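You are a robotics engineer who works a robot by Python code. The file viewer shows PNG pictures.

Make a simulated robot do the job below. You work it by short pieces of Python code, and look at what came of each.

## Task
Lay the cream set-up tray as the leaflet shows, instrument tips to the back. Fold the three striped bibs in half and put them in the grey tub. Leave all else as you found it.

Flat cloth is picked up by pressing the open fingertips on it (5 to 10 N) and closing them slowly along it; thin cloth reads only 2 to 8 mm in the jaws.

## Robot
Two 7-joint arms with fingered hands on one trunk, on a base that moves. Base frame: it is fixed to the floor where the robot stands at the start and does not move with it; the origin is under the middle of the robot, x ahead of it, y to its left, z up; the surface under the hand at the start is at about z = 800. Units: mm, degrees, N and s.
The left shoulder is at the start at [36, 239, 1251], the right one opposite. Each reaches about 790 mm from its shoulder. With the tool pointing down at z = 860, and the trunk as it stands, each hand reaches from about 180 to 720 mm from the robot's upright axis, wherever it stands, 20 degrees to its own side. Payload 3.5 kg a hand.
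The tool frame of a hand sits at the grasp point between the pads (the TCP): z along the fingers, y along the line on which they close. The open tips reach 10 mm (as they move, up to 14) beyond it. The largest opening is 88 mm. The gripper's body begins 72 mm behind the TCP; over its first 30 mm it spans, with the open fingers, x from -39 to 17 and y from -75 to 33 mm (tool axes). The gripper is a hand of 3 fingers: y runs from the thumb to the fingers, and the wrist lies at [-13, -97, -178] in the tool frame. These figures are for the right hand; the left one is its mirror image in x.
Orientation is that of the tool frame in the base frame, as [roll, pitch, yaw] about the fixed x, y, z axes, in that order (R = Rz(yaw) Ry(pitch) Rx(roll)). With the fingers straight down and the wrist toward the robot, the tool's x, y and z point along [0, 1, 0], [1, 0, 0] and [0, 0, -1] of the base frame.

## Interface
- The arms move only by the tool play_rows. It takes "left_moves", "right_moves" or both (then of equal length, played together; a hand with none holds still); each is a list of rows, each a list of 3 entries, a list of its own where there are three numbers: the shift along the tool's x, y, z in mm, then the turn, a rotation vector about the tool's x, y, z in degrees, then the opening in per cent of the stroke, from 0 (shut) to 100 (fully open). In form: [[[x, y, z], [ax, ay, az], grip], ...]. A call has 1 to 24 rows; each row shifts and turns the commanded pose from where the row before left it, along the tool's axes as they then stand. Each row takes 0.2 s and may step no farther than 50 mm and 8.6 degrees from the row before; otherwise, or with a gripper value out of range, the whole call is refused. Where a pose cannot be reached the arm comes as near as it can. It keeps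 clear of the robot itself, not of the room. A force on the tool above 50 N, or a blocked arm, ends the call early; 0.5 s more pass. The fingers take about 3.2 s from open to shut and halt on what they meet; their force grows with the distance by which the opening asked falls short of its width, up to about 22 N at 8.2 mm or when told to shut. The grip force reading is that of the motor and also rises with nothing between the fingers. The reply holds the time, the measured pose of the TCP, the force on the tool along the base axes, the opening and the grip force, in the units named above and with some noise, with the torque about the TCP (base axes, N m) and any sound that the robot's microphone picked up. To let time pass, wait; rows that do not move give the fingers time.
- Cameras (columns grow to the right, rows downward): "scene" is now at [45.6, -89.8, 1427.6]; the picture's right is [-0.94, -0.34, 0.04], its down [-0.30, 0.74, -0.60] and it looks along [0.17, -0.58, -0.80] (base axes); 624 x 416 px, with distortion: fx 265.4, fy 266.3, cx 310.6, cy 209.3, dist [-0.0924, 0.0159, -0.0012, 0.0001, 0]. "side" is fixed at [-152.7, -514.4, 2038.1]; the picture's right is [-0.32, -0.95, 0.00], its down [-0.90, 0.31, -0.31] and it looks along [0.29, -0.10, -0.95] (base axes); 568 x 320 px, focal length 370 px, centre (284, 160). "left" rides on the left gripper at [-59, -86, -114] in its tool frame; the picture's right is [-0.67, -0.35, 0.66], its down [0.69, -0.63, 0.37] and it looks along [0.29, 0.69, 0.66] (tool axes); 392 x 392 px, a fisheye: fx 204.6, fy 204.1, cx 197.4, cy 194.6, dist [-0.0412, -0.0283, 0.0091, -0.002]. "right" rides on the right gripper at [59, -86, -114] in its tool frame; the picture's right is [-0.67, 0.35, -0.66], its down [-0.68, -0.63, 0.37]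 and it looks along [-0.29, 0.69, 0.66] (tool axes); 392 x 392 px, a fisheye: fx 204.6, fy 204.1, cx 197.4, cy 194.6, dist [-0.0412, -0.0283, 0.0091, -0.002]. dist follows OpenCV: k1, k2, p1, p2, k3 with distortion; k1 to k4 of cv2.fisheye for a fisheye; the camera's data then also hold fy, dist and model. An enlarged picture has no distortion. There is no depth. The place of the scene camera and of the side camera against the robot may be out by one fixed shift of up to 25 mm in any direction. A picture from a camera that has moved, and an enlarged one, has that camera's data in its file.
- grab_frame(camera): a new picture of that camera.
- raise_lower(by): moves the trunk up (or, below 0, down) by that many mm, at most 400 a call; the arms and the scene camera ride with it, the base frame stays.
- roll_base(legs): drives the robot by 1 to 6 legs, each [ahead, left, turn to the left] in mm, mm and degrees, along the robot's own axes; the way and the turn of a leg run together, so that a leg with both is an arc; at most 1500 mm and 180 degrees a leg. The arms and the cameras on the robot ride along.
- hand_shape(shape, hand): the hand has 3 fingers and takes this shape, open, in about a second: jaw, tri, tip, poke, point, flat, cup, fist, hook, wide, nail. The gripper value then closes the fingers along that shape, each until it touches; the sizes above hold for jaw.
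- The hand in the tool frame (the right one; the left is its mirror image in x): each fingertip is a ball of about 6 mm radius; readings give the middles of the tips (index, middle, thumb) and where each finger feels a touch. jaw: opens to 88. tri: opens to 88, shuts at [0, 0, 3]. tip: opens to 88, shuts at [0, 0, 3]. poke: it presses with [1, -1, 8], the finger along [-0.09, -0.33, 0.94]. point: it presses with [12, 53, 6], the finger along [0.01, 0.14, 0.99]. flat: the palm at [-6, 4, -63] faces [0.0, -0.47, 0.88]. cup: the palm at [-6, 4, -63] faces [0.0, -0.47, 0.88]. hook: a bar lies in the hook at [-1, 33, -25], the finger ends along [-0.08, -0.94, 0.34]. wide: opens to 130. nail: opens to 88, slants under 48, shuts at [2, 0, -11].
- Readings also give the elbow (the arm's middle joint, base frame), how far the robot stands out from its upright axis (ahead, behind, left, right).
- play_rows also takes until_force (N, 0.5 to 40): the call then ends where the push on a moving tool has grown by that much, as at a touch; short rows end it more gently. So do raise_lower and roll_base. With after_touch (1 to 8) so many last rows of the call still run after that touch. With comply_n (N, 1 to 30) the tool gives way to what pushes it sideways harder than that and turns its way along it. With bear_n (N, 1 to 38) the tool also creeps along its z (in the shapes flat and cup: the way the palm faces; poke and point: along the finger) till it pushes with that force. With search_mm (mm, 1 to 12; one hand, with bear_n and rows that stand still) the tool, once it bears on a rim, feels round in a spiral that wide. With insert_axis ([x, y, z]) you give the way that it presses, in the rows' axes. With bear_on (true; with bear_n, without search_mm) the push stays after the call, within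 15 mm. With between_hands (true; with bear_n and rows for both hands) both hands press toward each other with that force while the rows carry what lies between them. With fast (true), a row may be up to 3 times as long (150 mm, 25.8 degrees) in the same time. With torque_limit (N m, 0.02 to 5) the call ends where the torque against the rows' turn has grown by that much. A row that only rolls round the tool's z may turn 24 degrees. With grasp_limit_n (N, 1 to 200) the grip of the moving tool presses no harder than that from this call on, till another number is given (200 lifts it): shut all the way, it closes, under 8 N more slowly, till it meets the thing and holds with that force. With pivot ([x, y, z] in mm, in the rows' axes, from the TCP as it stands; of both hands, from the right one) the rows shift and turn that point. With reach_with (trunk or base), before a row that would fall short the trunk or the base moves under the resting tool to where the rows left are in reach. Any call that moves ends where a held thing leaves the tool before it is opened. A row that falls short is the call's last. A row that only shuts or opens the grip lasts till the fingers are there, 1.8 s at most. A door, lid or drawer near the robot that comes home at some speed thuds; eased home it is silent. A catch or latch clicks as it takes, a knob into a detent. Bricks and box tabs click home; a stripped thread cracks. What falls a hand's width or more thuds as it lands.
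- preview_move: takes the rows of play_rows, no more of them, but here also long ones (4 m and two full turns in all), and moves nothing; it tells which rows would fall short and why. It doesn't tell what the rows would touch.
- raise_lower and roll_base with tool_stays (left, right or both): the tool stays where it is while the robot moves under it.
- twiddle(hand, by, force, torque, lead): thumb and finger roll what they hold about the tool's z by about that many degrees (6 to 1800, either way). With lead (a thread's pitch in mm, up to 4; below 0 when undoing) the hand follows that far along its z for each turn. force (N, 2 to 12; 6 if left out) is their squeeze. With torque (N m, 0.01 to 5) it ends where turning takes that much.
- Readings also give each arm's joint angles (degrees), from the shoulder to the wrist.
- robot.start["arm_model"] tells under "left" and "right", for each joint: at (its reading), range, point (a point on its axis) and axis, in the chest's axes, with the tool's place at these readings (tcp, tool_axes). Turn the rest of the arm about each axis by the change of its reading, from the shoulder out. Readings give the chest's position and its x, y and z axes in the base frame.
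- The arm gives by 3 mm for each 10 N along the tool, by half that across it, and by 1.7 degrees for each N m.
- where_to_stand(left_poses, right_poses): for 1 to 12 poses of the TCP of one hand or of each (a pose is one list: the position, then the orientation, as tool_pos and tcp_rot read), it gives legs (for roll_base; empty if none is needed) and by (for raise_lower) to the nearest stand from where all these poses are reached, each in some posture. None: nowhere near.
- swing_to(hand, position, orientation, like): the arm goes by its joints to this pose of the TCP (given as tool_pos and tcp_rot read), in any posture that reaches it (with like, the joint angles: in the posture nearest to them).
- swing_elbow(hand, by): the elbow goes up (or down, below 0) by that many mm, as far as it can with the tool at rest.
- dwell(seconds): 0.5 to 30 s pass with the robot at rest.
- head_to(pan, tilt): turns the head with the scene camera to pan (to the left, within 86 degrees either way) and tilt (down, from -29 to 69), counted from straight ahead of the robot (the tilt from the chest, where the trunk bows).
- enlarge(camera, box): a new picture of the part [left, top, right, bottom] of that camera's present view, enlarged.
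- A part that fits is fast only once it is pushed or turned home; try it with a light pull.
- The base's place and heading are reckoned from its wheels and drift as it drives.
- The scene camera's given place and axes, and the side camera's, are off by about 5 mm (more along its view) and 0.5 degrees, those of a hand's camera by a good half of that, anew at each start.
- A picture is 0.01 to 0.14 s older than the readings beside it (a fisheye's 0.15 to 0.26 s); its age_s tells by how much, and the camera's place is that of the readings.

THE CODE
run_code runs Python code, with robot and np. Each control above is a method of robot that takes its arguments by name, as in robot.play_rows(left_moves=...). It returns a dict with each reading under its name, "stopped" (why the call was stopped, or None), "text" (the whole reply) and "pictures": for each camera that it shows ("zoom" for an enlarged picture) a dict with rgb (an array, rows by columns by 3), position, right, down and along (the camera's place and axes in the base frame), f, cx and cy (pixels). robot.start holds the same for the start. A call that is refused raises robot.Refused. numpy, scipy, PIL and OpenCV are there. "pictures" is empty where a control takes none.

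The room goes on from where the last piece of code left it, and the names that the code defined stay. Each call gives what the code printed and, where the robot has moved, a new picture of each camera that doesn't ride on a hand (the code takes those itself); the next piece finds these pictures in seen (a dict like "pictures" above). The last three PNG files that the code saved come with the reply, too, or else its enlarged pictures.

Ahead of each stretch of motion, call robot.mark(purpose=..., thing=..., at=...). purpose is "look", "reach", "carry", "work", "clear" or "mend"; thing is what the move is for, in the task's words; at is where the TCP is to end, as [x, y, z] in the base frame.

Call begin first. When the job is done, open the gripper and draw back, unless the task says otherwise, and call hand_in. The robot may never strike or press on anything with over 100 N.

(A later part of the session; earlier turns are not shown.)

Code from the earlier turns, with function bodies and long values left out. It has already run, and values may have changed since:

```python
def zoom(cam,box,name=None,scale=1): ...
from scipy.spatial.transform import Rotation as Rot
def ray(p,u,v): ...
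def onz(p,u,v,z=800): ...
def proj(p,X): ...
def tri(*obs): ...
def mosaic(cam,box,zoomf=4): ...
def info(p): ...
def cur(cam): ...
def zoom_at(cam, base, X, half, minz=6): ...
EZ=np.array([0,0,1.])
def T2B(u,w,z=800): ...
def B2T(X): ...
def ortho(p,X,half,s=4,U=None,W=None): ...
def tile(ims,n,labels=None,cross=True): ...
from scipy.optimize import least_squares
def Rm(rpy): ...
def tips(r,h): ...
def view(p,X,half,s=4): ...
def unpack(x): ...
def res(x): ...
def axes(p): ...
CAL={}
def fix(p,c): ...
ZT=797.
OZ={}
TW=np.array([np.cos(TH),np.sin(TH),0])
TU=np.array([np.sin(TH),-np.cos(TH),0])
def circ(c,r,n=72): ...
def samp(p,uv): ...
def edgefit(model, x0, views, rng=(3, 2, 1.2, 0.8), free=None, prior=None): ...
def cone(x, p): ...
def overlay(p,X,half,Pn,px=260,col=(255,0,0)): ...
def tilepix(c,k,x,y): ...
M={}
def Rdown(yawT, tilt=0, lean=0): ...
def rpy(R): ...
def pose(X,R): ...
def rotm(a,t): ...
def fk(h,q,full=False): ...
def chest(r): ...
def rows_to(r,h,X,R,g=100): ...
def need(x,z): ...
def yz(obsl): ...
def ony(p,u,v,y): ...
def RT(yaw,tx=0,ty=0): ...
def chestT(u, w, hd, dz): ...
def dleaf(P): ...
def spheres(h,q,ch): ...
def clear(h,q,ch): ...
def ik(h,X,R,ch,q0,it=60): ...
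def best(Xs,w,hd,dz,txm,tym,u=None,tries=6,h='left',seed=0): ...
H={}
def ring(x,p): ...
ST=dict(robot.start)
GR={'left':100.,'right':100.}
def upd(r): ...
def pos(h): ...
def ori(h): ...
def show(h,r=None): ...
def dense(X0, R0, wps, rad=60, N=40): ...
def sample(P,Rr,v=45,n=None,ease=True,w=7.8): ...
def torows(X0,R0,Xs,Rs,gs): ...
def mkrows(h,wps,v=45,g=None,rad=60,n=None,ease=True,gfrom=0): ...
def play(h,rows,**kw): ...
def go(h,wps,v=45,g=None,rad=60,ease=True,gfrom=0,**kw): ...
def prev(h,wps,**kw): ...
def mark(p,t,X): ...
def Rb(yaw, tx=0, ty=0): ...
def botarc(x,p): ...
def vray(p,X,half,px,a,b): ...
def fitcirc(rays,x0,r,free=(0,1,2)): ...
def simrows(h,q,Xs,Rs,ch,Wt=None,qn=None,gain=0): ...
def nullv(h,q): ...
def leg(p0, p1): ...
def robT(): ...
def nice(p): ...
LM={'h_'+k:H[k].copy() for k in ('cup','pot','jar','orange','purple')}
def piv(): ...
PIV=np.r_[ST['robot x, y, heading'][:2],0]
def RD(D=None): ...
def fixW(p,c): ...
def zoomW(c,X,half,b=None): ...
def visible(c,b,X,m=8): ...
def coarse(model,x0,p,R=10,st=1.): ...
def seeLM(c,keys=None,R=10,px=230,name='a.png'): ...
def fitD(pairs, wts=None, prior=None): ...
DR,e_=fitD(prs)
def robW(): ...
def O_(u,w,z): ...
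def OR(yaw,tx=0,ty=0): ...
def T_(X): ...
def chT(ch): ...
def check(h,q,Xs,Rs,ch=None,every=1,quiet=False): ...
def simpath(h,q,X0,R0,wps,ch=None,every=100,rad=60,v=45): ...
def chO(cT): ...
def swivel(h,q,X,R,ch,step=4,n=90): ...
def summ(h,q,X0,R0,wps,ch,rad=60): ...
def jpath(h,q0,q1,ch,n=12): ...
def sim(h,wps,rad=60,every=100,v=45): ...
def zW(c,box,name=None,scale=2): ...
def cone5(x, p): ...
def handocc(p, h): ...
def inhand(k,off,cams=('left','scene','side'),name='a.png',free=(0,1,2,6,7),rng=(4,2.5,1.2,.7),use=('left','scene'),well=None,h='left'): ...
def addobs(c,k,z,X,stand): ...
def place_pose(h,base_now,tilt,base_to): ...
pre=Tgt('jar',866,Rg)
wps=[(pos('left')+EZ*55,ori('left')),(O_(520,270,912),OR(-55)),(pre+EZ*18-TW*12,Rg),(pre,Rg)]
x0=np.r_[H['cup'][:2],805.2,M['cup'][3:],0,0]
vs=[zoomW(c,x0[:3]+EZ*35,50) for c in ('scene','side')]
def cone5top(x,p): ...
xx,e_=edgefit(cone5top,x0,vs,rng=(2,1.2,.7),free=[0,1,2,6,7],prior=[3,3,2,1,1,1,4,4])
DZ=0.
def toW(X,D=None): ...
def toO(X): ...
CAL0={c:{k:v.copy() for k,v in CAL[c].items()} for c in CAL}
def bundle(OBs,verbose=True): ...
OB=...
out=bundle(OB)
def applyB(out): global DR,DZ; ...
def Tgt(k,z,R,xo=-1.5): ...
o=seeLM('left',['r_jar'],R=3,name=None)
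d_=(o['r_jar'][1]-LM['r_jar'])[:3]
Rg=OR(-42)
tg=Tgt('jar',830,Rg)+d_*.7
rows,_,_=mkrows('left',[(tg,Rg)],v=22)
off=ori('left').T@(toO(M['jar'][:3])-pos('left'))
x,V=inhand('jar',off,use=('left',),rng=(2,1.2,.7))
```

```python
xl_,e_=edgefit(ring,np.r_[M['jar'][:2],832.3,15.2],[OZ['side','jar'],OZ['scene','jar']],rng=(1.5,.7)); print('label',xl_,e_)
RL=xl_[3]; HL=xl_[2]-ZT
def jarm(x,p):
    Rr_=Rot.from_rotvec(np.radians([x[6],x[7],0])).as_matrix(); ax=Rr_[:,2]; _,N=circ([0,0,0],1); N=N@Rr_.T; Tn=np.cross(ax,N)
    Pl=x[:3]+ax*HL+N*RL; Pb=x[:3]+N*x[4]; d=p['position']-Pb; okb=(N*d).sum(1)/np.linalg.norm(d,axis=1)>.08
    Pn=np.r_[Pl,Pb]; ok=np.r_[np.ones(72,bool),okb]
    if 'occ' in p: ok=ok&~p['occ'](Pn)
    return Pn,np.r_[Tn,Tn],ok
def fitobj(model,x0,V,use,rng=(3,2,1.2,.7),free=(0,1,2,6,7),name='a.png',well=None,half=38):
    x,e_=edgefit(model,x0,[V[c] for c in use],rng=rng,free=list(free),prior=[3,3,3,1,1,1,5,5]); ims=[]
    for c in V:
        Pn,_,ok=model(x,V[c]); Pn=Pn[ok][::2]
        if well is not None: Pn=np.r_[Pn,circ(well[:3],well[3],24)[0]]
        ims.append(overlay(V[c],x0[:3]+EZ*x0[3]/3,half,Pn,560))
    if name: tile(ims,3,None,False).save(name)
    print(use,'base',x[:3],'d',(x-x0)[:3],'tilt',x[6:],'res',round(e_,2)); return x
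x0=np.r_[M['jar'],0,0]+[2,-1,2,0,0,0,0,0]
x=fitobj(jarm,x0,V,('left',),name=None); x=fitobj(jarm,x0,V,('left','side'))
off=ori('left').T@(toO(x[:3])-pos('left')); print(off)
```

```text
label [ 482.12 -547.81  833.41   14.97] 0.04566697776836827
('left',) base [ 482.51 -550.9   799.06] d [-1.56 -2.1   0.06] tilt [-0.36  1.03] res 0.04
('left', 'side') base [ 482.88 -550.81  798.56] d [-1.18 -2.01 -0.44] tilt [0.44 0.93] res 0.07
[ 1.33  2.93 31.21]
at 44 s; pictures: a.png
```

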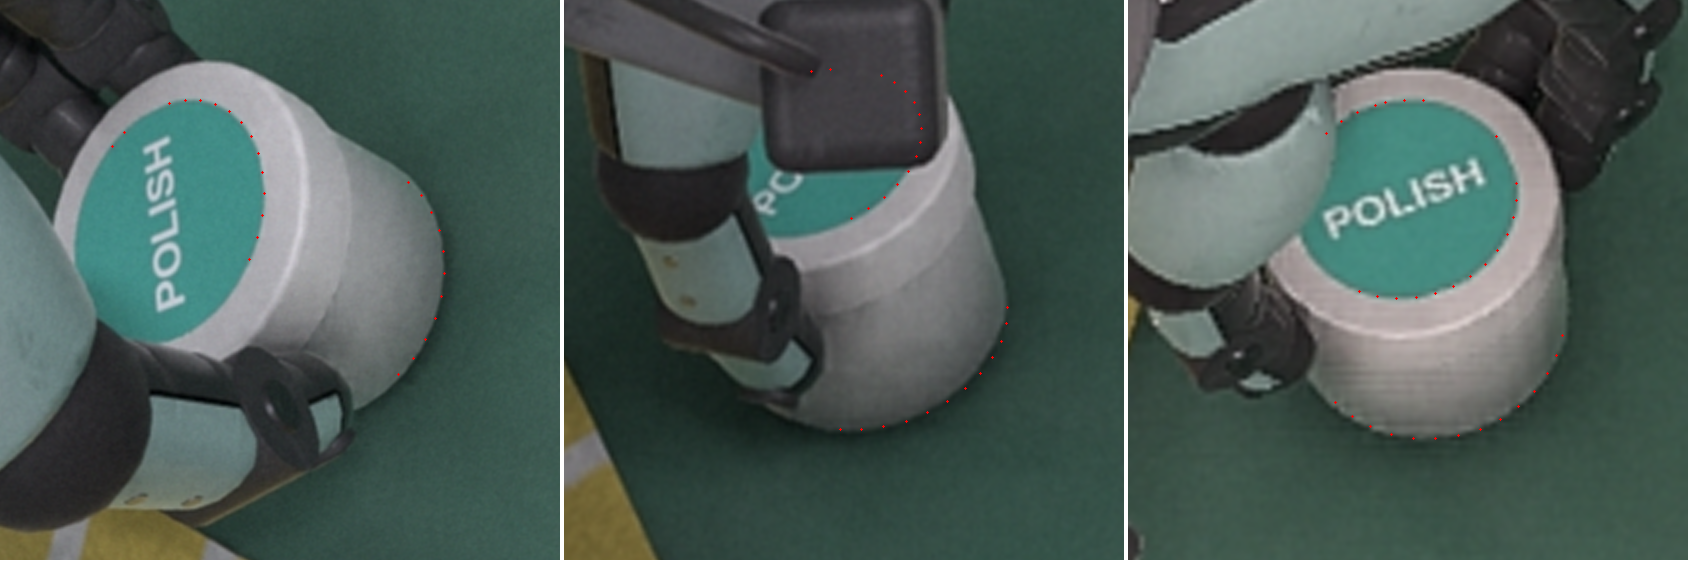

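```python
GO=[]  # (tool pos, tool rot, landmark, xy in the tool frame)
def gripxy(h='left'):
    f=np.array(ST[h+'_fingertips'])[:,:2]
    A=2*(f[1:]-f[0]); b=(f[1:]**2).sum(1)-(f[0]**2).sum(); c=np.linalg.solve(A,b)
    return np.array([(f[0,0]+f[1,0])/2*.5+f[2,0]*.5, c[1]]),c
print(gripxy())
LM['g_jar']=np.r_[x[:3]+EZ*HL,RL]
for c in ('left','side'):
    xx,e_=edgefit(lambda x_,p:(lambda a:(a[0],a[1],a[2]&~p['occ'](a[0])))(ring(x_,p)),LM['g_jar'],[V[c]],rng=(1.5,.7),free=[0,1]); addobs(c,'g_jar',V[c],xx,'A')
GO.append((pos('left'),ori('left'),'g_jar',np.array([1.8,-0.8])))
def bundle(OBs,verbose=True):
    keys=sorted({o[3] for o in OBs}); nk=len(keys); sg=np.repeat([5. if k.startswith('g_') else .7 for k in keys],3)
    def unp(x): return x[:3],x[3:6],x[6:9],x[9],x[10:13],x[13:16],{k:LM[k][:3]+x[16+3*i:19+3*i] for i,k in enumerate(keys)}
    AA=[]
    for c,raw,dc,k,st in OBs:
        u_,_,vt=np.linalg.svd(axes(raw)); AA.append(u_@vt)
    def f(x):
        dpl,rl,D,dz,dps,rs,L=unp(x); r=[]; RDD=RD(D); Rl=Rot.from_rotvec(np.radians(rl)).as_matrix(); Rs_=Rot.from_rotvec(np.radians(rs)).as_matrix(); Rsd=Rot.from_rotvec(CAL['side']['rl']).as_matrix()
        for A,(c,raw,dc,k,st) in zip(AA,OBs):
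            o=np.array(raw['position'],float)
            if c=='left': o=o+A@dpl; A=A@Rl
            elif c=='scene': o=o+dps; A=A@Rs_
            else: o=o+CAL[c]['dp']; A=A@Rsd
            if c!='side': o=RDD@(o-PIV)+PIV+np.r_[D[:2],dz]; A=RDD@A
            d=A@dc; v=L[k]-o; r+=list((v-d*(v@d))/(.5 if c=='left' else .35))
        for X,R,k,xy in GO:
            if k in L: r+=list(((RDD@R).T@(L[k]-(RDD@(X-PIV)+PIV+np.r_[D[:2],dz])))[:2]/[1.2,.5]-xy/[1.2,.5])
        r+=list((dpl-CAL0['left']['dpl']*.5)/2.5)+list((rl-np.degrees(CAL0['left']['rl'])*.5)/.25)+list((dps-CAL0['scene']['dp'])/3)+list((rs-np.degrees(CAL0['scene']['rl']))/.25)+[dz/2.5]+list(x[16:]/sg)
        return np.array(r)
    x0=np.r_[CAL['left']['dpl'],np.degrees(CAL['left']['rl']),DR,DZ,CAL['scene']['dp'],np.degrees(CAL['scene']['rl']),np.zeros(3*nk)]
    s=least_squares(f,x0,loss='soft_l1',f_scale=1.5); out=unp(s.x); sd=np.sqrt(np.diag(np.linalg.inv(s.jac.T@s.jac)))
    if verbose:
        print('left',out[0],out[1],'was',x0[:6]); print('D',out[2],out[3],'scene',out[4],out[5]); print('sd',sd[:10],'cost',s.cost)
        print({k:(out[6][k]-LM[k][:3]).round(1).tolist() for k in keys})
        print([(o[0][:2],o[3],round(float(np.linalg.norm(s.fun[3*i:3*i+3])*(.5 if o[0]=='left' else .35)),1)) for i,o in enumerate(OBs) if o[0]=='left'],s.fun[3*len(OBs):3*len(OBs)+2*len(GO)])
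    return out
out=bundle(OB); applyB(out)
off=ori('left').T@(toO(LM['g_jar'][:3]-EZ*HL)-pos('left')); print(off)
Rp=OR(-62); tgt=toO(H['jar'][:3])+EZ*9-Rp@off
wps=[(pos('left')+EZ*55-TU*5,Rg),(O_(490,285,925),OR(-48)),(O_(640,235,925),OR(-58)),(tgt+EZ*50-TU*12,Rp),(tgt,Rp)]
sim('left',wps,[30,70,70,35],every=2); prev('left',wps,rad=[30,70,70,35])
```

```text
(array([ 1.03, -0.77]), array([ 0.99, -0.77]))
left [-1.39  1.56 -4.26] [0.28 0.07 0.02] was [-1.6   0.37 -1.8   0.28 -0.02  0.02]
D [-2.65  0.15 -0.43] 0.447212045762335 scene [13.17  8.91 -1.39] [ 0.26 -0.57  0.23]
sd [1.38 1.07 1.52 0.09 0.14 0.09 1.03 1.2  0.13 1.73] cost 16.48060182073644
{'g_jar': [-0.7, -0.1, 1.7], 'h_cup': [0.1, -0.2, 0.0], 'h_jar': [0.2, -0.2, -0.3], 'h_orange': [0.1, -0.1, -0.0], 'h_pot': [0.2, -0.2, -0.2], 'h_purple': [0.1, -0.2, -0.1], 'r_cup': [-0.2, -0.2, -0.2], 'r_jar': [-0.2, -0.1, 0.1], 'r_pot': [-0.2, -0.1, 0.3], 'r_purple': [-0.2, -0.0, 0.6]}
[('le', 'h_cup', 0.4), ('le', 'h_pot', 0.2), ('le', 'h_jar', 0.2), ('le', 'h_orange', 0.2), ('le', 'r_cup', 0.1), ('le', 'r_jar', 0.6), ('le', 'r_purple', 0.5), ('le', 'h_pot', 0.5), ('le', 'h_jar', 0.2), ('le', 'h_orange', 0.3), ('le', 'h_purple', 0.2), ('le', 'h_cup', 0.8), ('le', 'r_jar', 1.3), ('le', 'g_jar', 0.4)] [-0.23  1.07]
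[ 1.33 -0.2  28.69]
0 tcp [469. 410. 849.] q [-13.  51.  20. 114.  58. -84.  61.] elb [122. 263. 990.] leaf 53 low 141 lim 30 err 0.0
2 tcp [475. 359. 901.] q [-14.  55.  22. 127.  66. -96.  74.] elb [ 121.  276. 1008.] leaf 54 low 159 lim 17 err 0.0
4 tcp [513. 286. 922.] q [  -3.   59.   10.  135.   70. -109.   90.] elb [ 165.  297. 1014.] leaf 98 low 165 lim 9 err 0.0
6 tcp [591. 251. 925.] q [  17.   58.   -7.  127.   70. -112.   92.] elb [ 253.  304. 1007.] leaf 122 low 158 lim 17 err 0.0
8 tcp [674. 226. 918.] q [  32.   49.  -17.  114.   65. -111.   86.] elb [332. 283. 997.] leaf 133 low 148 lim 30 err 0.0
10 tcp [753. 204. 894.] q [  43.   40.  -25.   95.   57. -101.   77.] elb [396. 249. 995.] leaf 132 low 146 lim 49 err 0.0
12 tcp [770. 202. 852.] q [ 43.  37. -28.  87.  50. -91.  74.] elb [403. 236. 986.] leaf 111 low 137 lim 57 err 0.0
   min leaf 50, arm over table 137, joint margin 9, err 0.0
13 rows: in reach
at 44 s; pictures: scene, side
```

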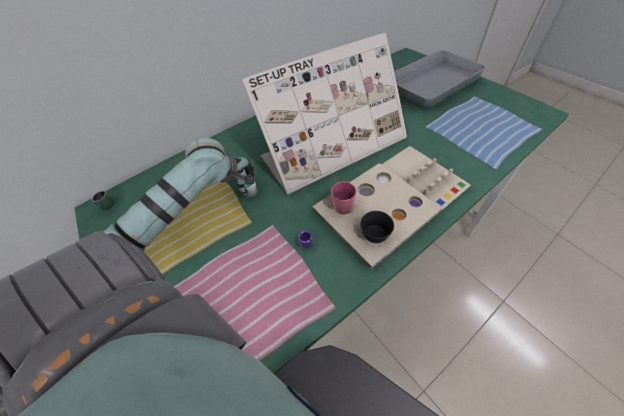

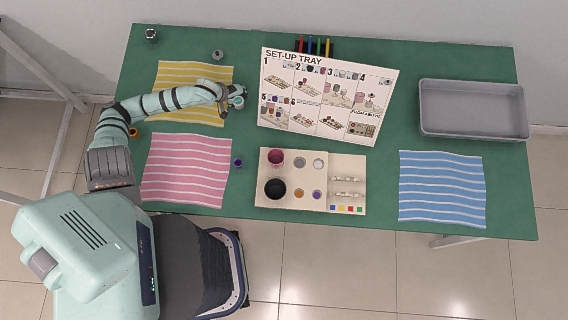

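```python
off=np.array([1.3,-0.3,30.5]); tgt=toO(H['jar'][:3])+EZ*9-Rp@off
wps[-1]=(tgt,Rp)
mark('carry','white jar',tgt-EZ*19)
r=go('left',wps,rad=[30,70,70,35])
def views(X,half,cams=('left','scene','side'),h='left'):
    V={}
    for c in cams: V[c]=zoomW(c,X,half); V[c]['occ']=handocc(V[c],h)
    return V
Xh=toW(pos('left')+ori('left')@off); V=views(Xh+EZ*12,36); x0=np.r_[Xh,M['jar'][3:],0,0]
xa=fitobj(jarm,x0,V,('left',),name=None); xb=fitobj(jarm,x0,V,('left','scene','side'),well=H['jar'])
print('to well',xa[:3]-H['jar'][:3],xb[:3]-H['jar'][:3])
o=seeLM('left',['h_jar','h_purple','h_orange','h_pot'],R=3,name='b.png')
```

```text
left t 47.5 stop None pos [ 179.8 -745.1  855.1] rot [179.8, -0.1, 5.3] F [-1.3, 1.0, -0.4] gap 35.4 gf 4.9 q [42.5, 37.0, -26.3, 88.8, 49.8, -92.7, 73.3] elbow [351.0, -417.0, 983.0] chest [3.2, -125.5, 1167.2]
   {'left_touch': [[-3.7, 19.7, 3.3], [6.8, 17.7, 2.4], [-0.3, -20.7, 2.2]], "left joints allow a turn about the tool's z of": [110.0, -100.0]}
('left',) base [ 172.63 -746.74  825.7 ] d [-1.08 -0.81  0.65] tilt [-0.65  2.22] res 0.07
('left', 'scene', 'side') base [ 172.75 -746.36  825.72] d [-0.96 -0.44  0.67] tilt [-0.35  2.42] res 0.13
to well [-0.44 -1.49 11.11] [-0.32 -1.12 11.14]
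left h_jar [1.02 0.11] 1.05 0.2
left h_purple [-0.39  0.46] 2.0 0.2
left h_orange [-0.07  1.37] 1.92 0.19
left h_pot [1.39 0.56] 1.83 0.21
at 48 s; pictures: scene, side, a.png, b.png
```

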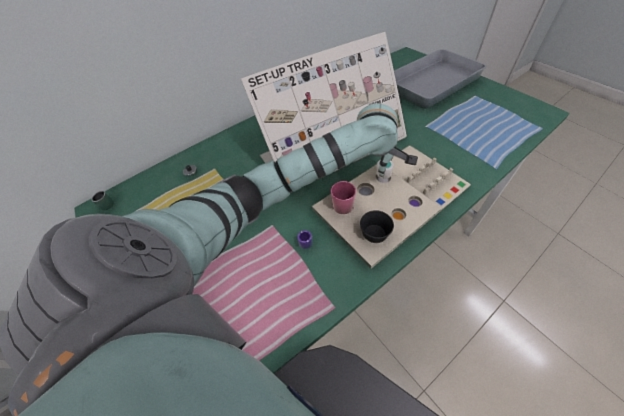

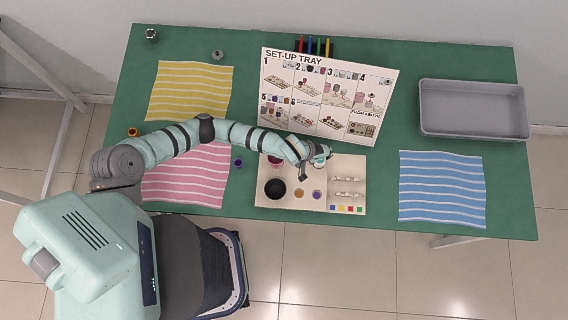

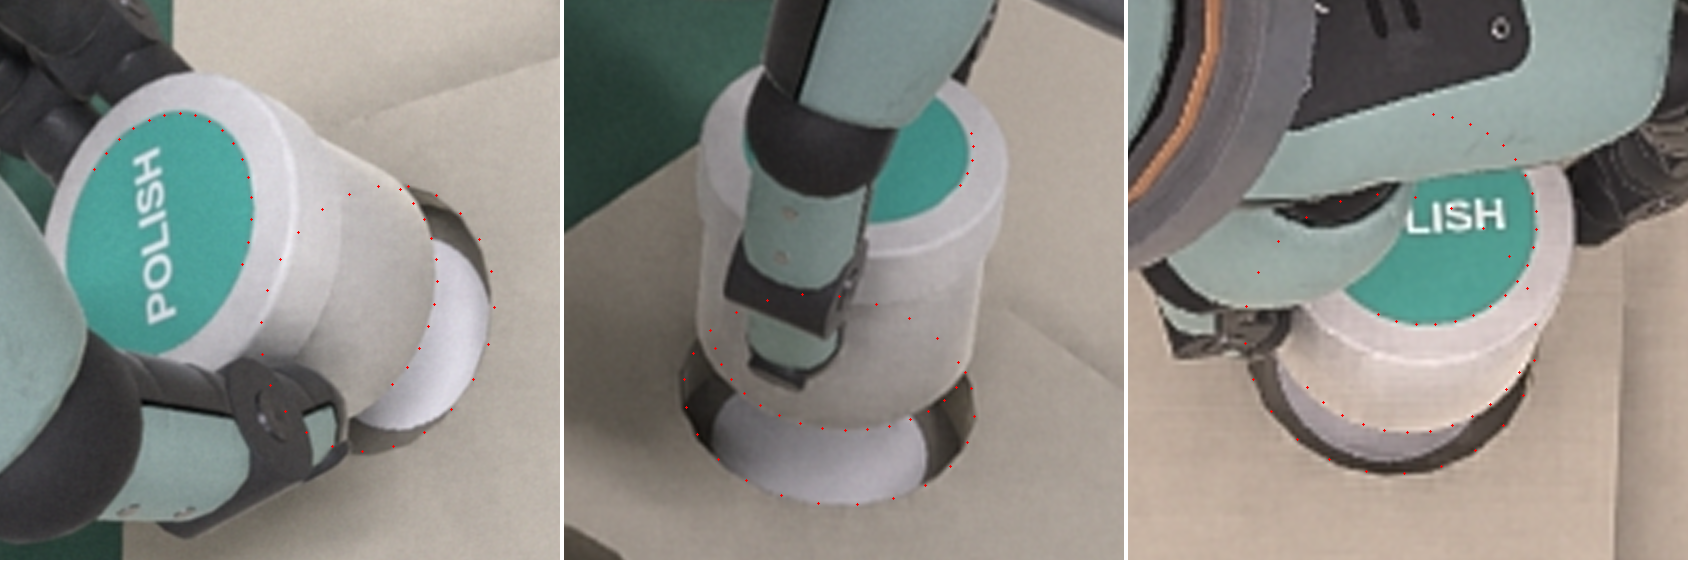

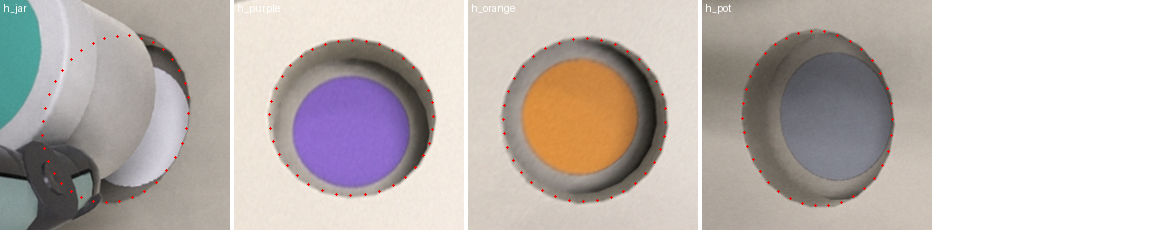

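```python
for k,(z,x_) in o.items(): addobs('left',k,z,x_,'A')
def insert(h,bn,tilt,well,depth=12,above=2.5):
    X1,R1=place_pose(h,bn,tilt,np.r_[well[:2],well[2]+above])
    r=go(h,[(X1,R1)],v=6,ease=False)
    e=X1-pos(h); print('   left to go',e)
    X2=X1-EZ*1.5; X3=X1-EZ*(above+depth)
    rows=torows(pos(h),ori(h),[X2]+[X2+(X3-X2)*t for t in (.25,.5,.75,1)],[R1]*5,[GR[h]]*5)
    r=play(h,rows,until_force=5); print('   base at deck %+.1f'%(pos(h)[2]-X1[2]+above),pos(h)-X3); return r
r=insert('left',H['jar'][:3]+[-0.7,-1.3,11.1],(-0.4,2.3),H['jar'],depth=13)
V=views(H['jar'][:3]+EZ*5,36); x0=np.r_[H['jar'][:2],805,M['jar'][3:],0,0]
def lab(x,p):
    Pn,Tn,ok=jarm(x,p); ok=ok.copy(); ok[72:]=False; return Pn,Tn,ok
xb=fitobj(lab,x0,V,('left','scene','side'),free=(0,1,2),well=H['jar'])
```

```text
left t 48.2 stop None pos [ 179.8 -743.2  846.4] rot [179.8, -2.2, 5.3] F [-0.5, 0.3, -0.3] gap 35.4 gf 4.9 q [42.5, 36.3, -27.6, 88.1, 48.2, -93.4, 73.6] elbow [348.0, -417.0, 981.0] chest [3.1, -125.5, 1167.1]
   {'left_touch': [[-3.3, 19.8, 2.9], [6.9, 18.1, 3.5], [-0.1, -20.3, 2.2]], "left joints allow a turn about the tool's z of": [110.0, -100.0]}
   left to go [-0.51 -0.81  0.08]
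left t 49.5 stop None pos [ 179.1 -744.4  833.2] rot [180.0, -2.6, 5.3] F [-0.5, 1.3, 1.5] gap 35.4 gf 4.4 q [42.4, 35.5, -28.6, 86.0, 46.4, -91.1, 72.8] elbow [344.0, -417.0, 978.0] chest [3.1, -124.9, 1167.2]
   {'left_touch': [[-3.6, 20.0, 2.5], [6.7, 17.6, 3.6], [-0.3, -19.8, 2.4]], "left joints allow a turn about the tool's z of": [110.0, -90.0]}
   base at deck -10.8 [-0.19 -0.39  2.22]
('left', 'scene', 'side') base [ 173.49 -745.72  803.74] d [ 0.42 -0.48 -1.26] tilt [0. 0.] res 0.17
at 49 s; pictures: scene, side, a.png
```

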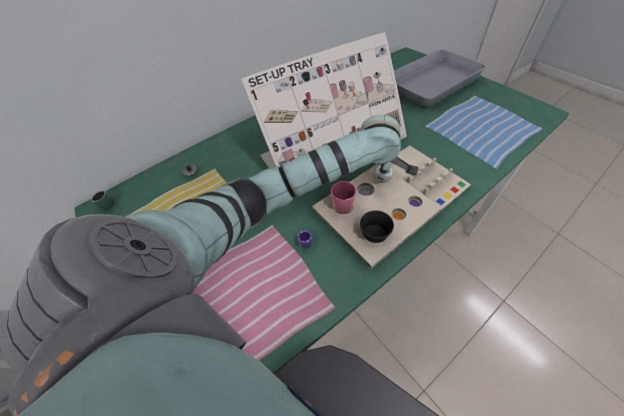

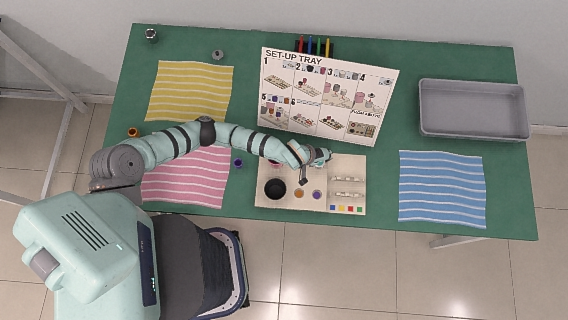

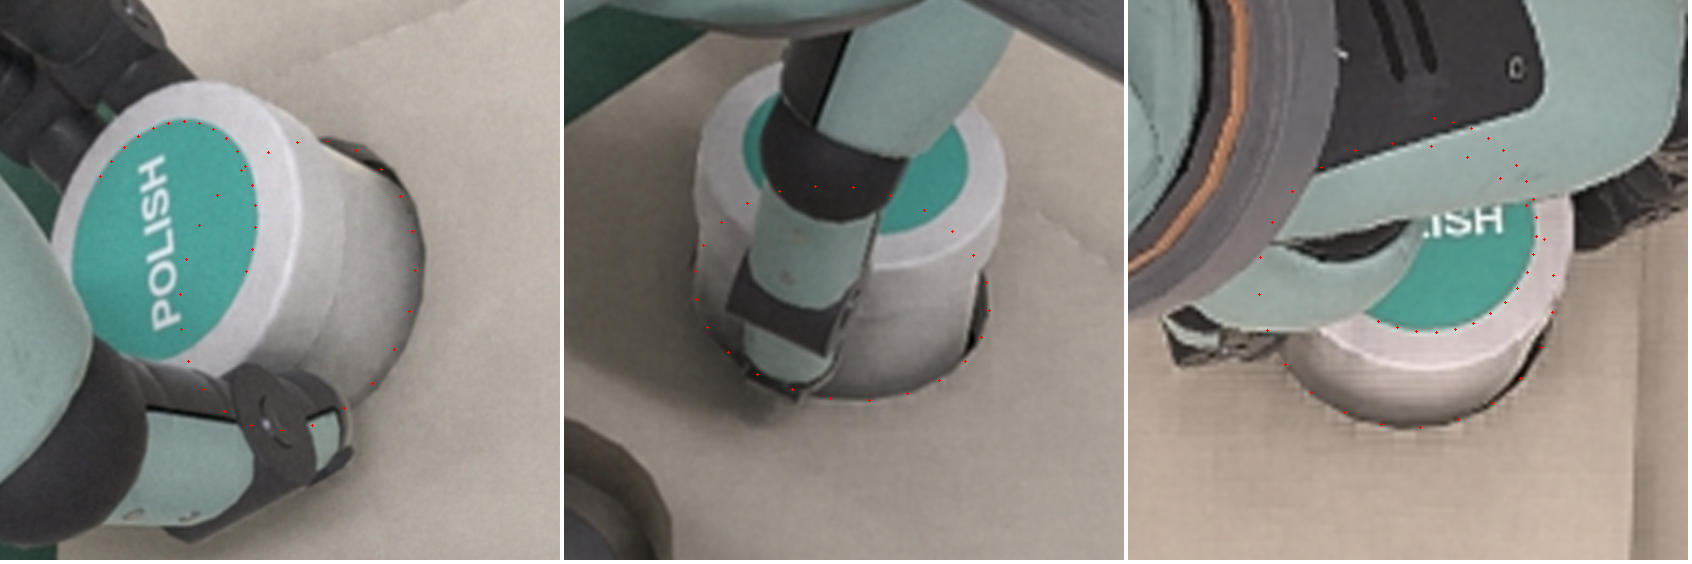

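```python
out=bundle(OB,False); applyB(out); print(DR,DZ,CAL['left']['dpl'])
def leave(h,wps,rad,g_open,g_next,m1,m2,nclear=2,v=45):
    rows,Xs,_=mkrows(h,wps,g=g_open,rad=rad,v=v)
    rows=[[a,b,g_open if i<nclear+1 else g_next] for i,(a,b,_) in enumerate(rows)]
    mark('clear',m1,wps[0][0]); r=play(h,[[[0,0,0],[0,0,0],g_open]])
    mark('reach',*m2); return play(h,rows)
Rg=OR(8); pre=Tgt('pot',868,Rg)
wps=[(pos('left')+EZ*68,OR(-62)),(O_(620,245,908),OR(-58)),(O_(450,320,900),OR(-42)),(pre+EZ*15-TW*20,Rg),(pre,Rg)]
rad=[25,70,100,15]
sim('left',wps,rad,every=3); prev('left',wps,rad=rad)
```

```text
[-2.55  0.58 -0.5 ] 0.22881671438892126 [-1.36  1.19 -3.15]
0 tcp [770. 201. 853.] q [ 43.  36. -27.  88.  49. -94.  74.] elb [407. 231. 983.] leaf 114 low 134 lim 56 err 0.0
3 tcp [685. 226. 905.] q [  32.   46.  -17.  111.   62. -109.   82.] elb [338. 272. 984.] leaf 125 low 135 lim 33 err 0.0
6 tcp [561. 271. 905.] q [   7.   58.   -1.  129.   66. -107.   88.] elb [ 212.  299. 1002.] leaf 97 low 153 lim 15 err 0.0
9 tcp [445. 333. 900.] q [-23.  57.  23. 135.  64. -96.  83.] elb [  89.  269. 1027.] leaf 92 low 178 lim 9 err 0.0
12 tcp [345. 419. 895.] q [-37.  50.  40. 126.  65. -87.  72.] elb [  28.  225. 1037.] leaf 180 low 188 lim 18 err 0.0
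15 tcp [249. 510. 890.] q [-40.  48.  50. 108.  66. -80.  62.] elb [  15.  213. 1043.] leaf 247 low 194 lim 26 err 0.0
18 tcp [153. 600. 885.] q [-36.  52.  55.  81.  67. -74.  53.] elb [  32.  238. 1051.] leaf 326 low 202 lim 30 err 0.0
21 tcp [103. 667. 868.] q [-25.  62.  52.  50.  66. -64.  39.] elb [  83.  284. 1062.] leaf 384 low 199 lim 41 err 0.0
   min leaf 80, arm over table 134, joint margin 9, err 0.0
22 rows: in reach
at 49 s; pictures: scene, side
```

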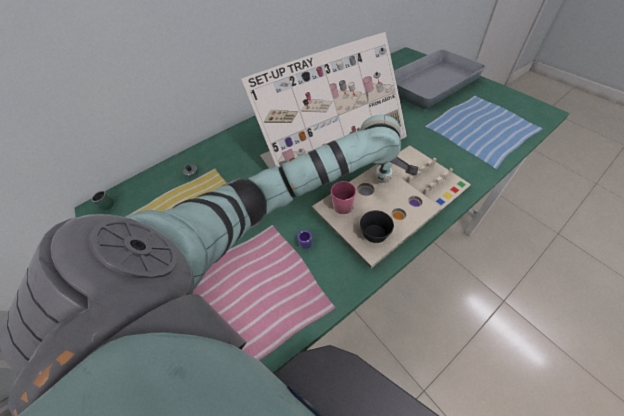

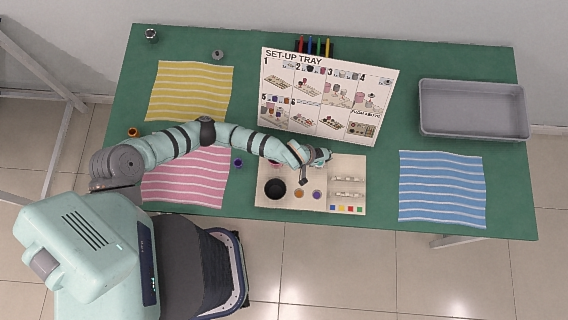

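```python
r=leave('left',wps,rad,66,70,'white jar',('steel pot',Tgt('pot',832,Rg)))
o=seeLM('left',['r_pot'],R=4,px=500,name='a.png')
o5=seeLM('scene',['r_pot','h_pot','h_orange','h_purple'],R=3,name=None)
vs={c:zoomW(c,H['jar'][:3]+EZ*10,36) for c in ('scene','side')}
xb=fitobj(lab,np.r_[H['jar'][:2],804,M['jar'][3:],0,0],vs,('scene','side'),free=(0,1,2),name='b.png')
```

```text
left t 50.8 stop None pos [ 179.3 -744.6  830.8] rot [-179.9, -2.7, 5.3] F [-0.5, 1.4, -0.8] gap 58.1 gf 0.1 q [42.3, 35.5, -28.7, 85.8, 46.2, -90.8, 72.7] elbow [344.0, -417.0, 978.0] chest [3.1, -125.5, 1167.1]
   {'left_mean force': [-0.56, 1.43, 0.08], 'right_mean force': [0.07, 0.7, -1.07], "left joints allow a turn about the tool's z of": [110.0, -90.0]}
left t 56.4 stop None pos [ 866.5 -308.9  863.9] rot [-179.9, 0.0, 75.4] F [-1.2, 2.5, 0.2] gap 62.1 gf 0.0 q [-23.9, 61.8, 51.7, 49.0, 65.5, -63.4, 38.1] elbow [519.0, -145.0, 1062.0] chest [5.0, -123.5, 1167.5]
   {"left joints allow a turn about the tool's z of": [30.0, -50.0]}
left r_pot [-1.   -0.93] 1.51 0.26
scene r_pot [0.29 0.41] 1.7 0.14
scene h_pot [0.19 0.29] 2.0 0.06
scene h_orange [ 0.26 -0.13] 2.0 0.05
scene h_purple [ 0.31 -0.06] 2.0 0.05
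('scene', 'side') base [ 174.09 -745.89  803.61] d [ 0.9  -0.56 -0.39] tilt [0. 0.] res 0.04
at 56 s; pictures: scene, side, b.png
```

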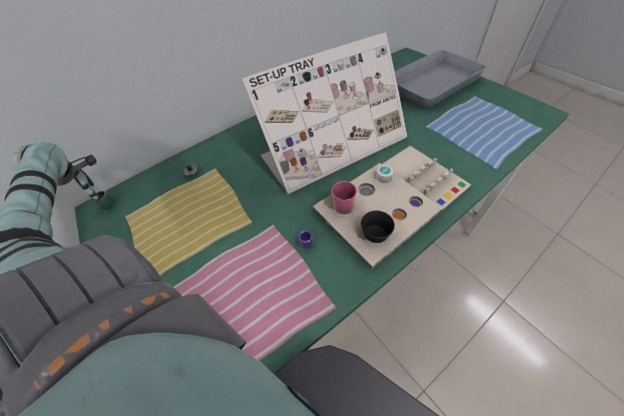

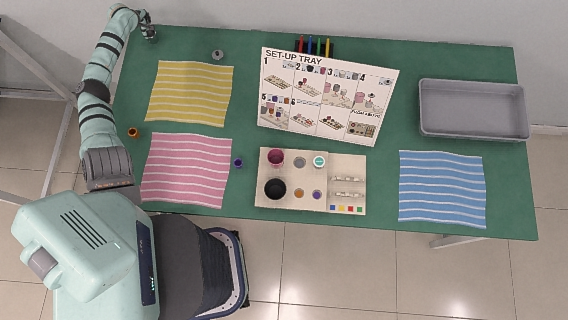

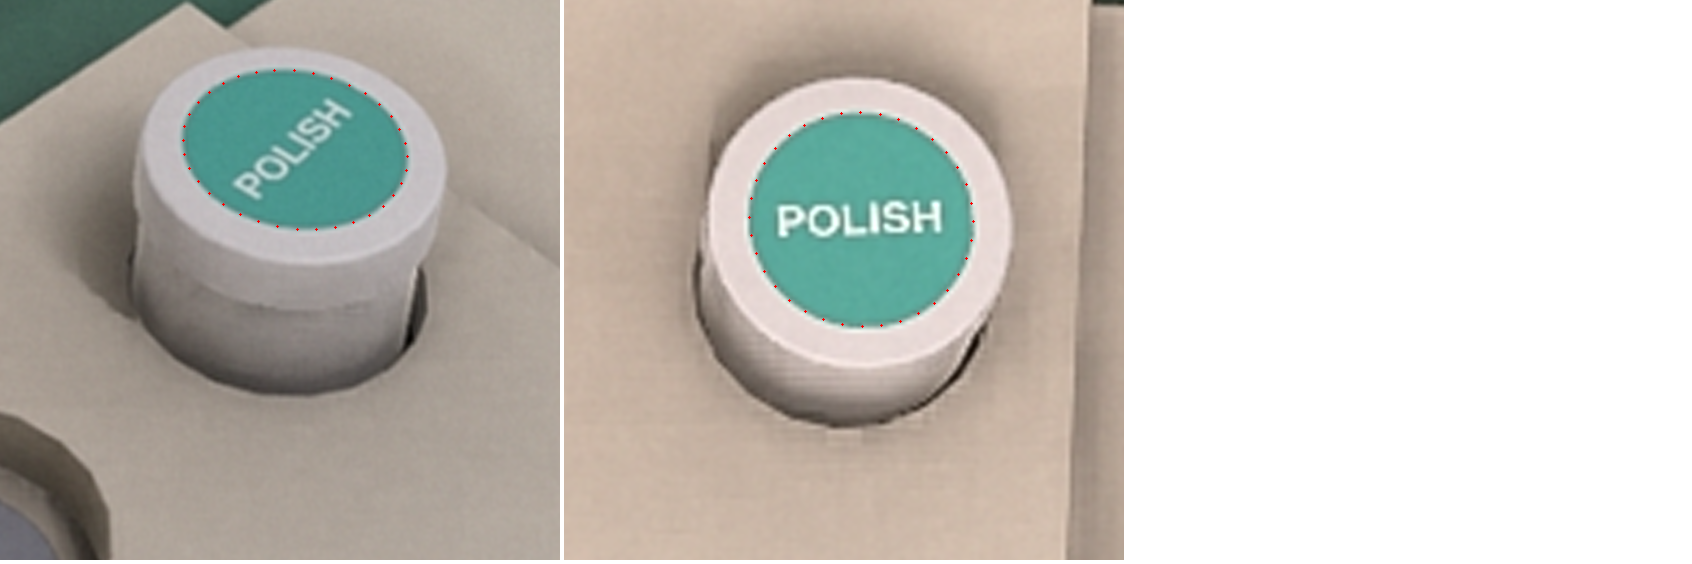

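```python
def leave(h,wps,rad,g_open,g_next,m1,m2,nclear=2,v=45):
    mark('clear',m1,wps[0][0]); r=play(h,[[[0,0,0],[0,0,0],g_open]])
    rows,Xs,_=mkrows(h,wps,g=g_open,rad=rad,v=v)
    rows=[[a,b,g_open if i<nclear+1 else g_next] for i,(a,b,_) in enumerate(rows)]
    mark('reach',*m2); return play(h,rows)
for k,(z,x_) in o5.items(): addobs('scene',k,z,x_,'A')
d_=(o['r_pot'][1]-LM['r_pot'])[:3]; tg=Tgt('pot',833,Rg)+d_*.6
rows,_,_=mkrows('left',[(tg,Rg)],v=20)
r=play('left',rows+[[[0,0,0],[0,0,0],40],[[0,0,0],[0,0,0],40]],grasp_limit_n=8)
print(ST['left_fingertips'],T_(pos('left')),gripxy())
V=views(M['pot'][:3]+EZ*20,40)
vs=[OZ[c,'pot'] for c in ('side','scene','left','right')]
xi,e_=edgefit(ring,np.r_[M['pot'][:2],838.5,17.8],vs[:2],rng=(1,.6)); print('inner rim',xi,e_)
M['pot'][4]=20.8
def potm(x,p):
    Rr_=Rot.from_rotvec(np.radians([x[6],x[7],0])).as_matrix(); ax=Rr_[:,2]; _,N=circ([0,0,0],1); N=N@Rr_.T; Tn=np.cross(ax,N)
    Pn,Tn2,ok=cone5(x,p); ok=ok.copy()
    d=p['position']-Pn[:72]; ok[:72]&=(N*d).sum(1)<0   # far half of the outer rim
    Pi=x[:3]+ax*(x[3]+.7)+N*xi[3]; oki=np.ones(72,bool)
    if 'occ' in p: oki&=~p['occ'](Pi)
    return np.r_[Pn,Pi],np.r_[Tn2,Tn],np.r_[ok,oki]
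x=fitobj(potm,np.r_[M['pot'],0,0],V,('left','scene','side'),rng=(2,1.2,.7),half=42)
```

```text
left t 59.0 stop None pos [ 865.5 -309.7  832.8] rot [-179.9, 0.0, 75.3] F [-1.6, 2.1, 0.6] gap 35.5 gf 2.8 q [-20.4, 60.5, 48.9, 44.8, 63.2, -58.6, 35.1] elbow [515.0, -155.0, 1050.0] chest [5.0, -123.5, 1167.5]
   {'left_mean force': [-1.61, 2.25, 0.39], 'left_touch': [[-4.1, 19.1, 3.9], [6.5, 18.3, 2.6], [-0.3, -22.1, 2.8]], 'right_mean force': [0.92, 0.39, -0.95], "left joints allow a turn about the tool's z of": [20.0, -50.0]}
[[-4.9, 23.9, 3.7], [9.0, 21.7, 2.6], [-0.3, -27.5, 2.7]] [104.57 666.95 833.03] (array([ 0.87, -1.73]), array([-1.83, -1.73]))
inner rim [ 862.15 -314.02  838.84   17.99] 0.073058922575422
('left', 'scene', 'side') base [ 863.28 -313.88  796.08] d [ 0.74  0.17 -0.92] tilt [0.5  1.92] res 0.2
at 59 s; pictures: scene, side, a.png
```

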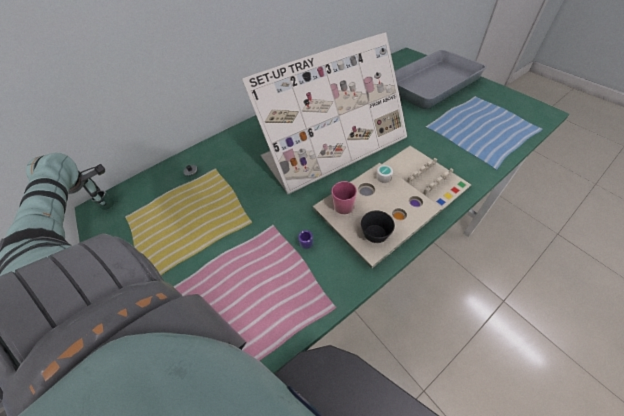

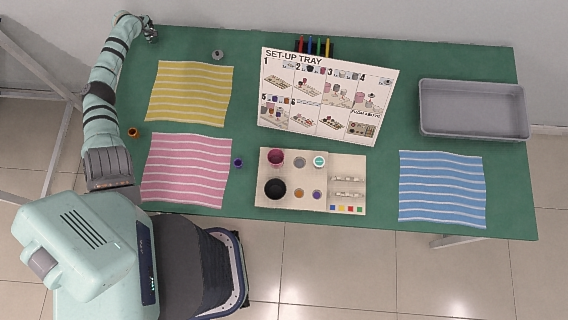

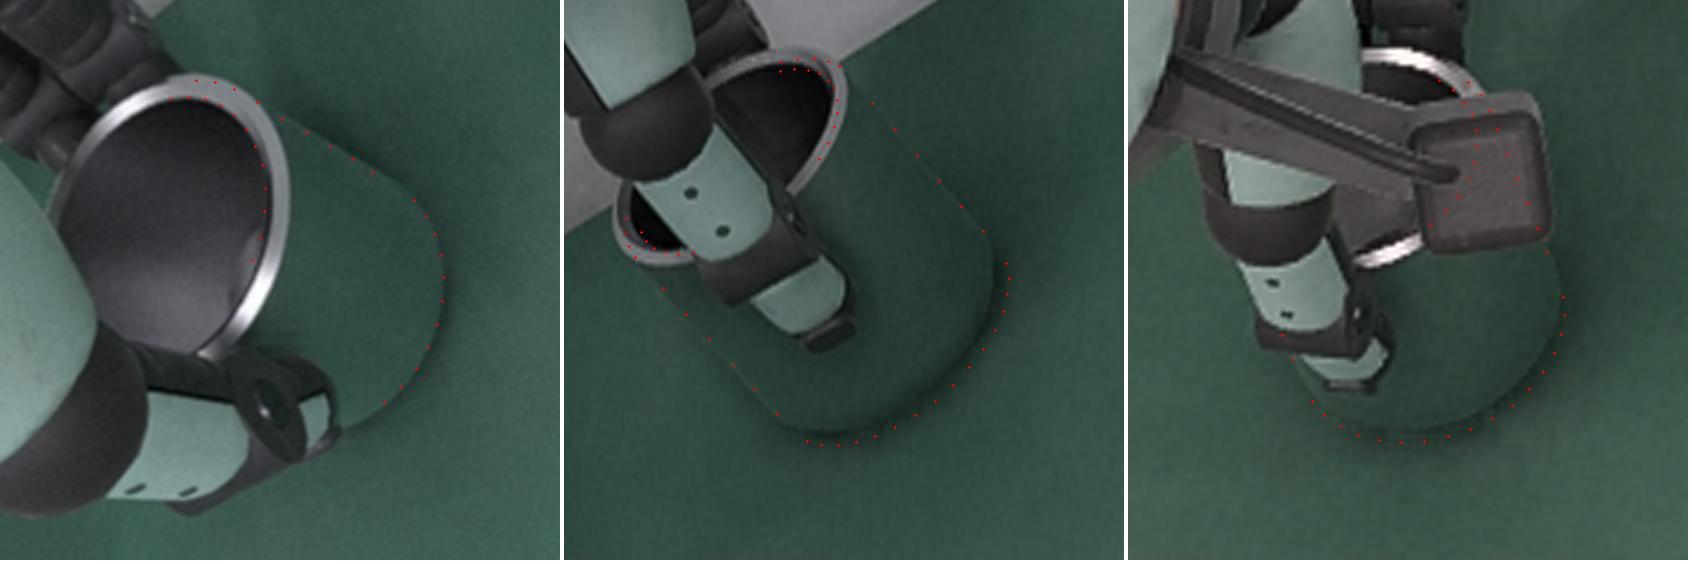

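```python
off=np.array([1.0,-1.5,35.6]); Rp=OR(-35); tgt=toO(H['pot'][:3])+EZ*10-Rp@off
wps=[(pos('left')+EZ*50-TW*12,Rg),(O_(450,325,915),OR(-40)),(O_(620,250,930),OR(-42)),(tgt+EZ*55+TW*6-TU*6,Rp),(tgt,Rp)]
rad=[25,100,60,35]
sim('left',wps,rad,every=4); prev('left',wps,rad=rad)
mark('carry','steel pot',tgt-EZ*21)
rows,_,_=mkrows('left',wps,g=28,rad=rad)
r=play('left',[[[0,0,0],[0,0,0],28]]+rows,grasp_limit_n=8)
print(gripxy())
Xh=toW(pos('left')+ori('left')@off); V=views(Xh+EZ*15,40); x0=np.r_[Xh,M['pot'][3:],0,0]
xa=fitobj(potm,x0,V,('left',),name=None); xb=fitobj(potm,x0,V,('left','scene','side'),well=H['pot'],half=42)
print('to well',xa[:3]-H['pot'][:3],xb[:3]-H['pot'][:3])
o=seeLM('left',['h_purple','h_orange','h_pot'],R=3,name='b.png')
```

```text
0 tcp [105. 662. 852.] q [-25.  60.  51.  52.  64. -63.  40.] elb [  79.  280. 1053.] leaf 383 low 183 lim 41 err 0.0
4 tcp [209. 555. 893.] q [-38.  50.  52.  97.  67. -79.  60.] elb [  20.  226. 1048.] leaf 275 low 199 lim 28 err 0.0
8 tcp [335. 435. 904.] q [-37.  51.  43. 124.  67. -88.  73.] elb [  26.  230. 1044.] leaf 193 low 195 lim 20 err 0.0
12 tcp [467. 324. 916.] q [ -18.   65.   19.  135.   68. -100.   93.] elb [ 114.  297. 1050.] leaf 86 low 201 lim 9 err 0.0
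16 tcp [623. 248. 927.] q [  30.   59.  -20.  122.   74. -123.  115.] elb [ 303.  312. 1029.] leaf 120 low 180 lim 22 err 0.0
20 tcp [706. 204. 860.] q [  42.   43.  -36.  101.   60. -120.  121.] elb [385. 258. 996.] leaf 115 low 147 lim 43 err 0.0
   min leaf 84, arm over table 147, joint margin 9, err 0.0
21 rows: in reach
left t 64.4 stop None pos [ 205.6 -685.1  859.6] rot [180.0, -0.1, 32.2] F [0.0, -0.2, -0.8] gap 35.0 gf 5.7 q [40.7, 42.7, -33.6, 102.2, 59.2, -121.0, 120.1] elbow [377.0, -408.0, 991.0] chest [3.2, -125.5, 1166.7]
   {'left_touch': [[-3.3, 19.6, 3.1], [7.0, 17.9, 2.9], [0.6, -21.8, 3.5]], "left joints allow a turn about the tool's z of": [310.0, -30.0]}
(array([ 0.9 , -2.28]), array([ 1.04, -2.28]))
('left',) base [ 200.15 -684.85  825.21] d [ 1.95 -0.47  0.98] tilt [-0.78 -0.88] res 0.1
('left', 'scene', 'side') base [ 200.63 -685.87  824.75] d [ 2.43 -1.49  0.52] tilt [-1.82 -0.55] res 0.18
to well [ 1.42  0.45 10.49] [ 1.9  -0.56 10.03]
left h_purple [-1.46  1.92] 1.8 0.15
left h_orange [-1.34  2.29] 2.0 0.07
left h_pot [-0.71  1.99] 1.16 0.12
at 64 s; pictures: scene, side, a.png, b.png
```

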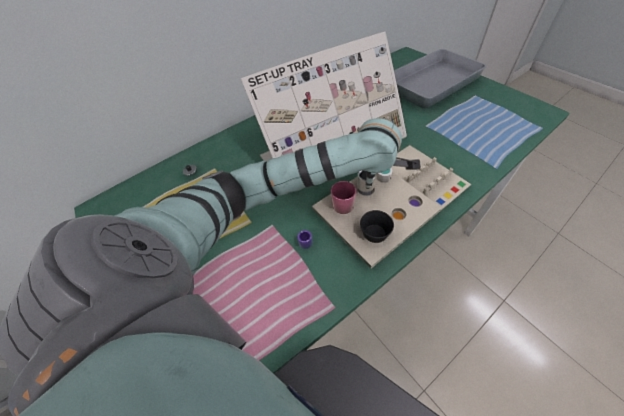

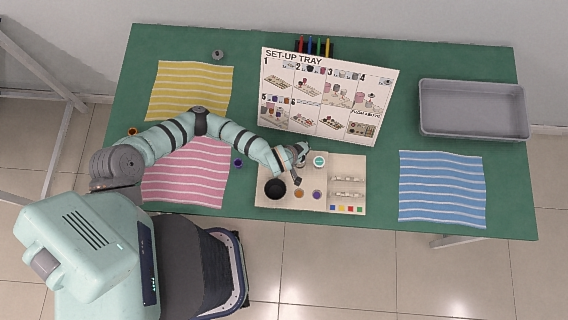

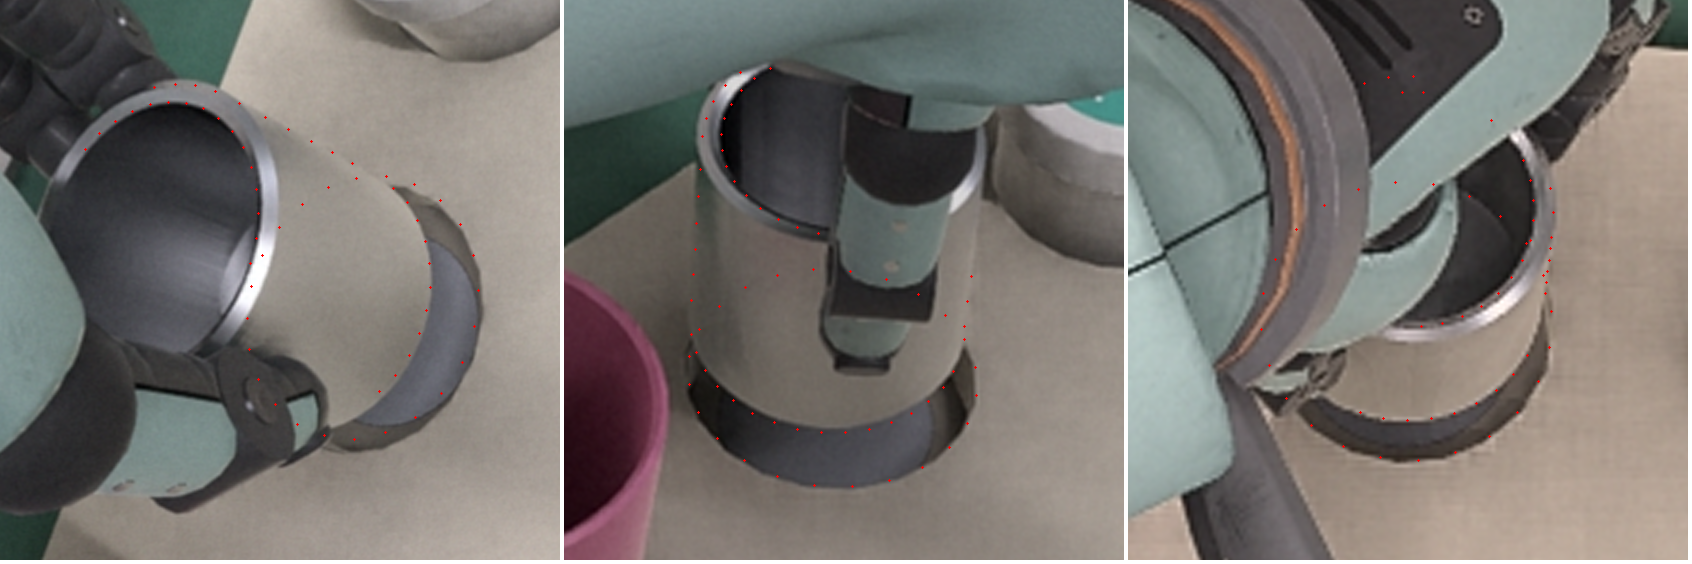

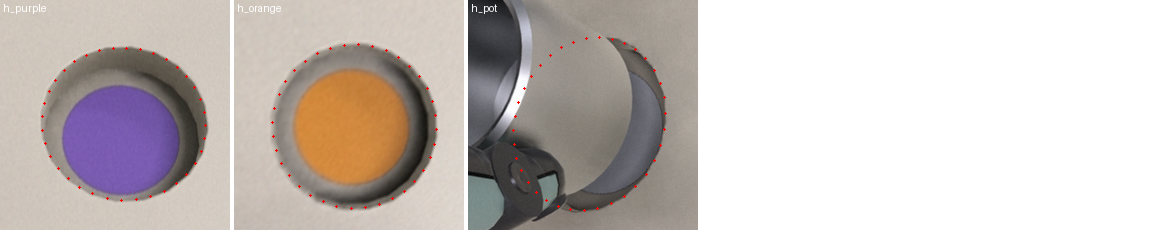

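```python
xc=fitobj(potm,xb,V,('scene','side'),name=None,rng=(1.5,1,.6)); print('scene+side to well',xc[:3]-H['pot'][:3])
dl=xa[:3]-H['pot'][:3]-np.r_[(o['h_pot'][1]-LM['h_pot'])[:2]*.6+(o['h_orange'][1]-LM['h_orange'])[:2]*.4,0]; print('left to well',dl)
d=(dl+xc[:3]-H['pot'][:3])/2
if np.linalg.norm((dl-d)[:2])<.9:
    r=insert('left',H['pot'][:3]+d,(xa[6:]+xc[6:])/2,H['pot'],depth=12.5)
    V=views(H['pot'][:3]+EZ*10,40); x0=np.r_[H['pot'][:2],804,M['pot'][3:],0,0]
    def pottop(x,p):
        Pn,Tn,ok=potm(x,p); ok=ok.copy(); ok[72:144]=False; return Pn,Tn,ok
    xb=fitobj(pottop,x0,V,('scene','side'),free=(0,1,2),well=H['pot'],half=42)
```

```text
('scene', 'side') base [ 200.51 -685.9   825.58] d [-0.12 -0.03  0.83] tilt [-1.89 -0.09] res 0.12
scene+side to well [ 1.78 -0.59 10.86]
left to well [ 2.39 -1.66 10.49]
left t 65.3 stop None pos [ 204.2 -684.4  851.8] rot [-178.4, -0.3, 32.3] F [-0.4, 1.0, -0.4] gap 35.0 gf 5.4 q [40.6, 42.2, -33.7, 100.8, 59.7, -120.0, 119.3] elbow [376.0, -408.0, 989.0] chest [3.2, -125.5, 1166.7]
   {'left_touch': [[-3.7, 18.8, 2.7], [6.6, 18.0, 3.1], [0.1, -22.8, 2.8]], "left joints allow a turn about the tool's z of": [310.0, -30.0]}
   left to go [-0.4  -0.39 -0.36]
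left t 66.8 stop None pos [ 203.9 -684.9  837.9] rot [-179.0, -0.4, 32.3] F [-1.4, 2.4, 2.6] gap 35.0 gf 8.3 q [40.0, 41.7, -35.1, 99.3, 56.5, -116.9, 118.3] elbow [374.0, -405.0, 985.0] chest [2.8, -124.7, 1166.8]
   {'left_touch': [[-4.8, 18.7, 3.3], [6.6, 18.2, 2.9], [1.6, -23.2, 3.3]], "left joints allow a turn about the tool's z of": [190.0, -40.0]}
   base at deck -11.0 [ 0.1  -0.11  1.46]
('scene', 'side') base [ 199.14 -684.66  802.42] d [ 0.41  0.64 -1.58] tilt [0. 0.] res 0.15
at 67 s; pictures: scene, side, a.png
```

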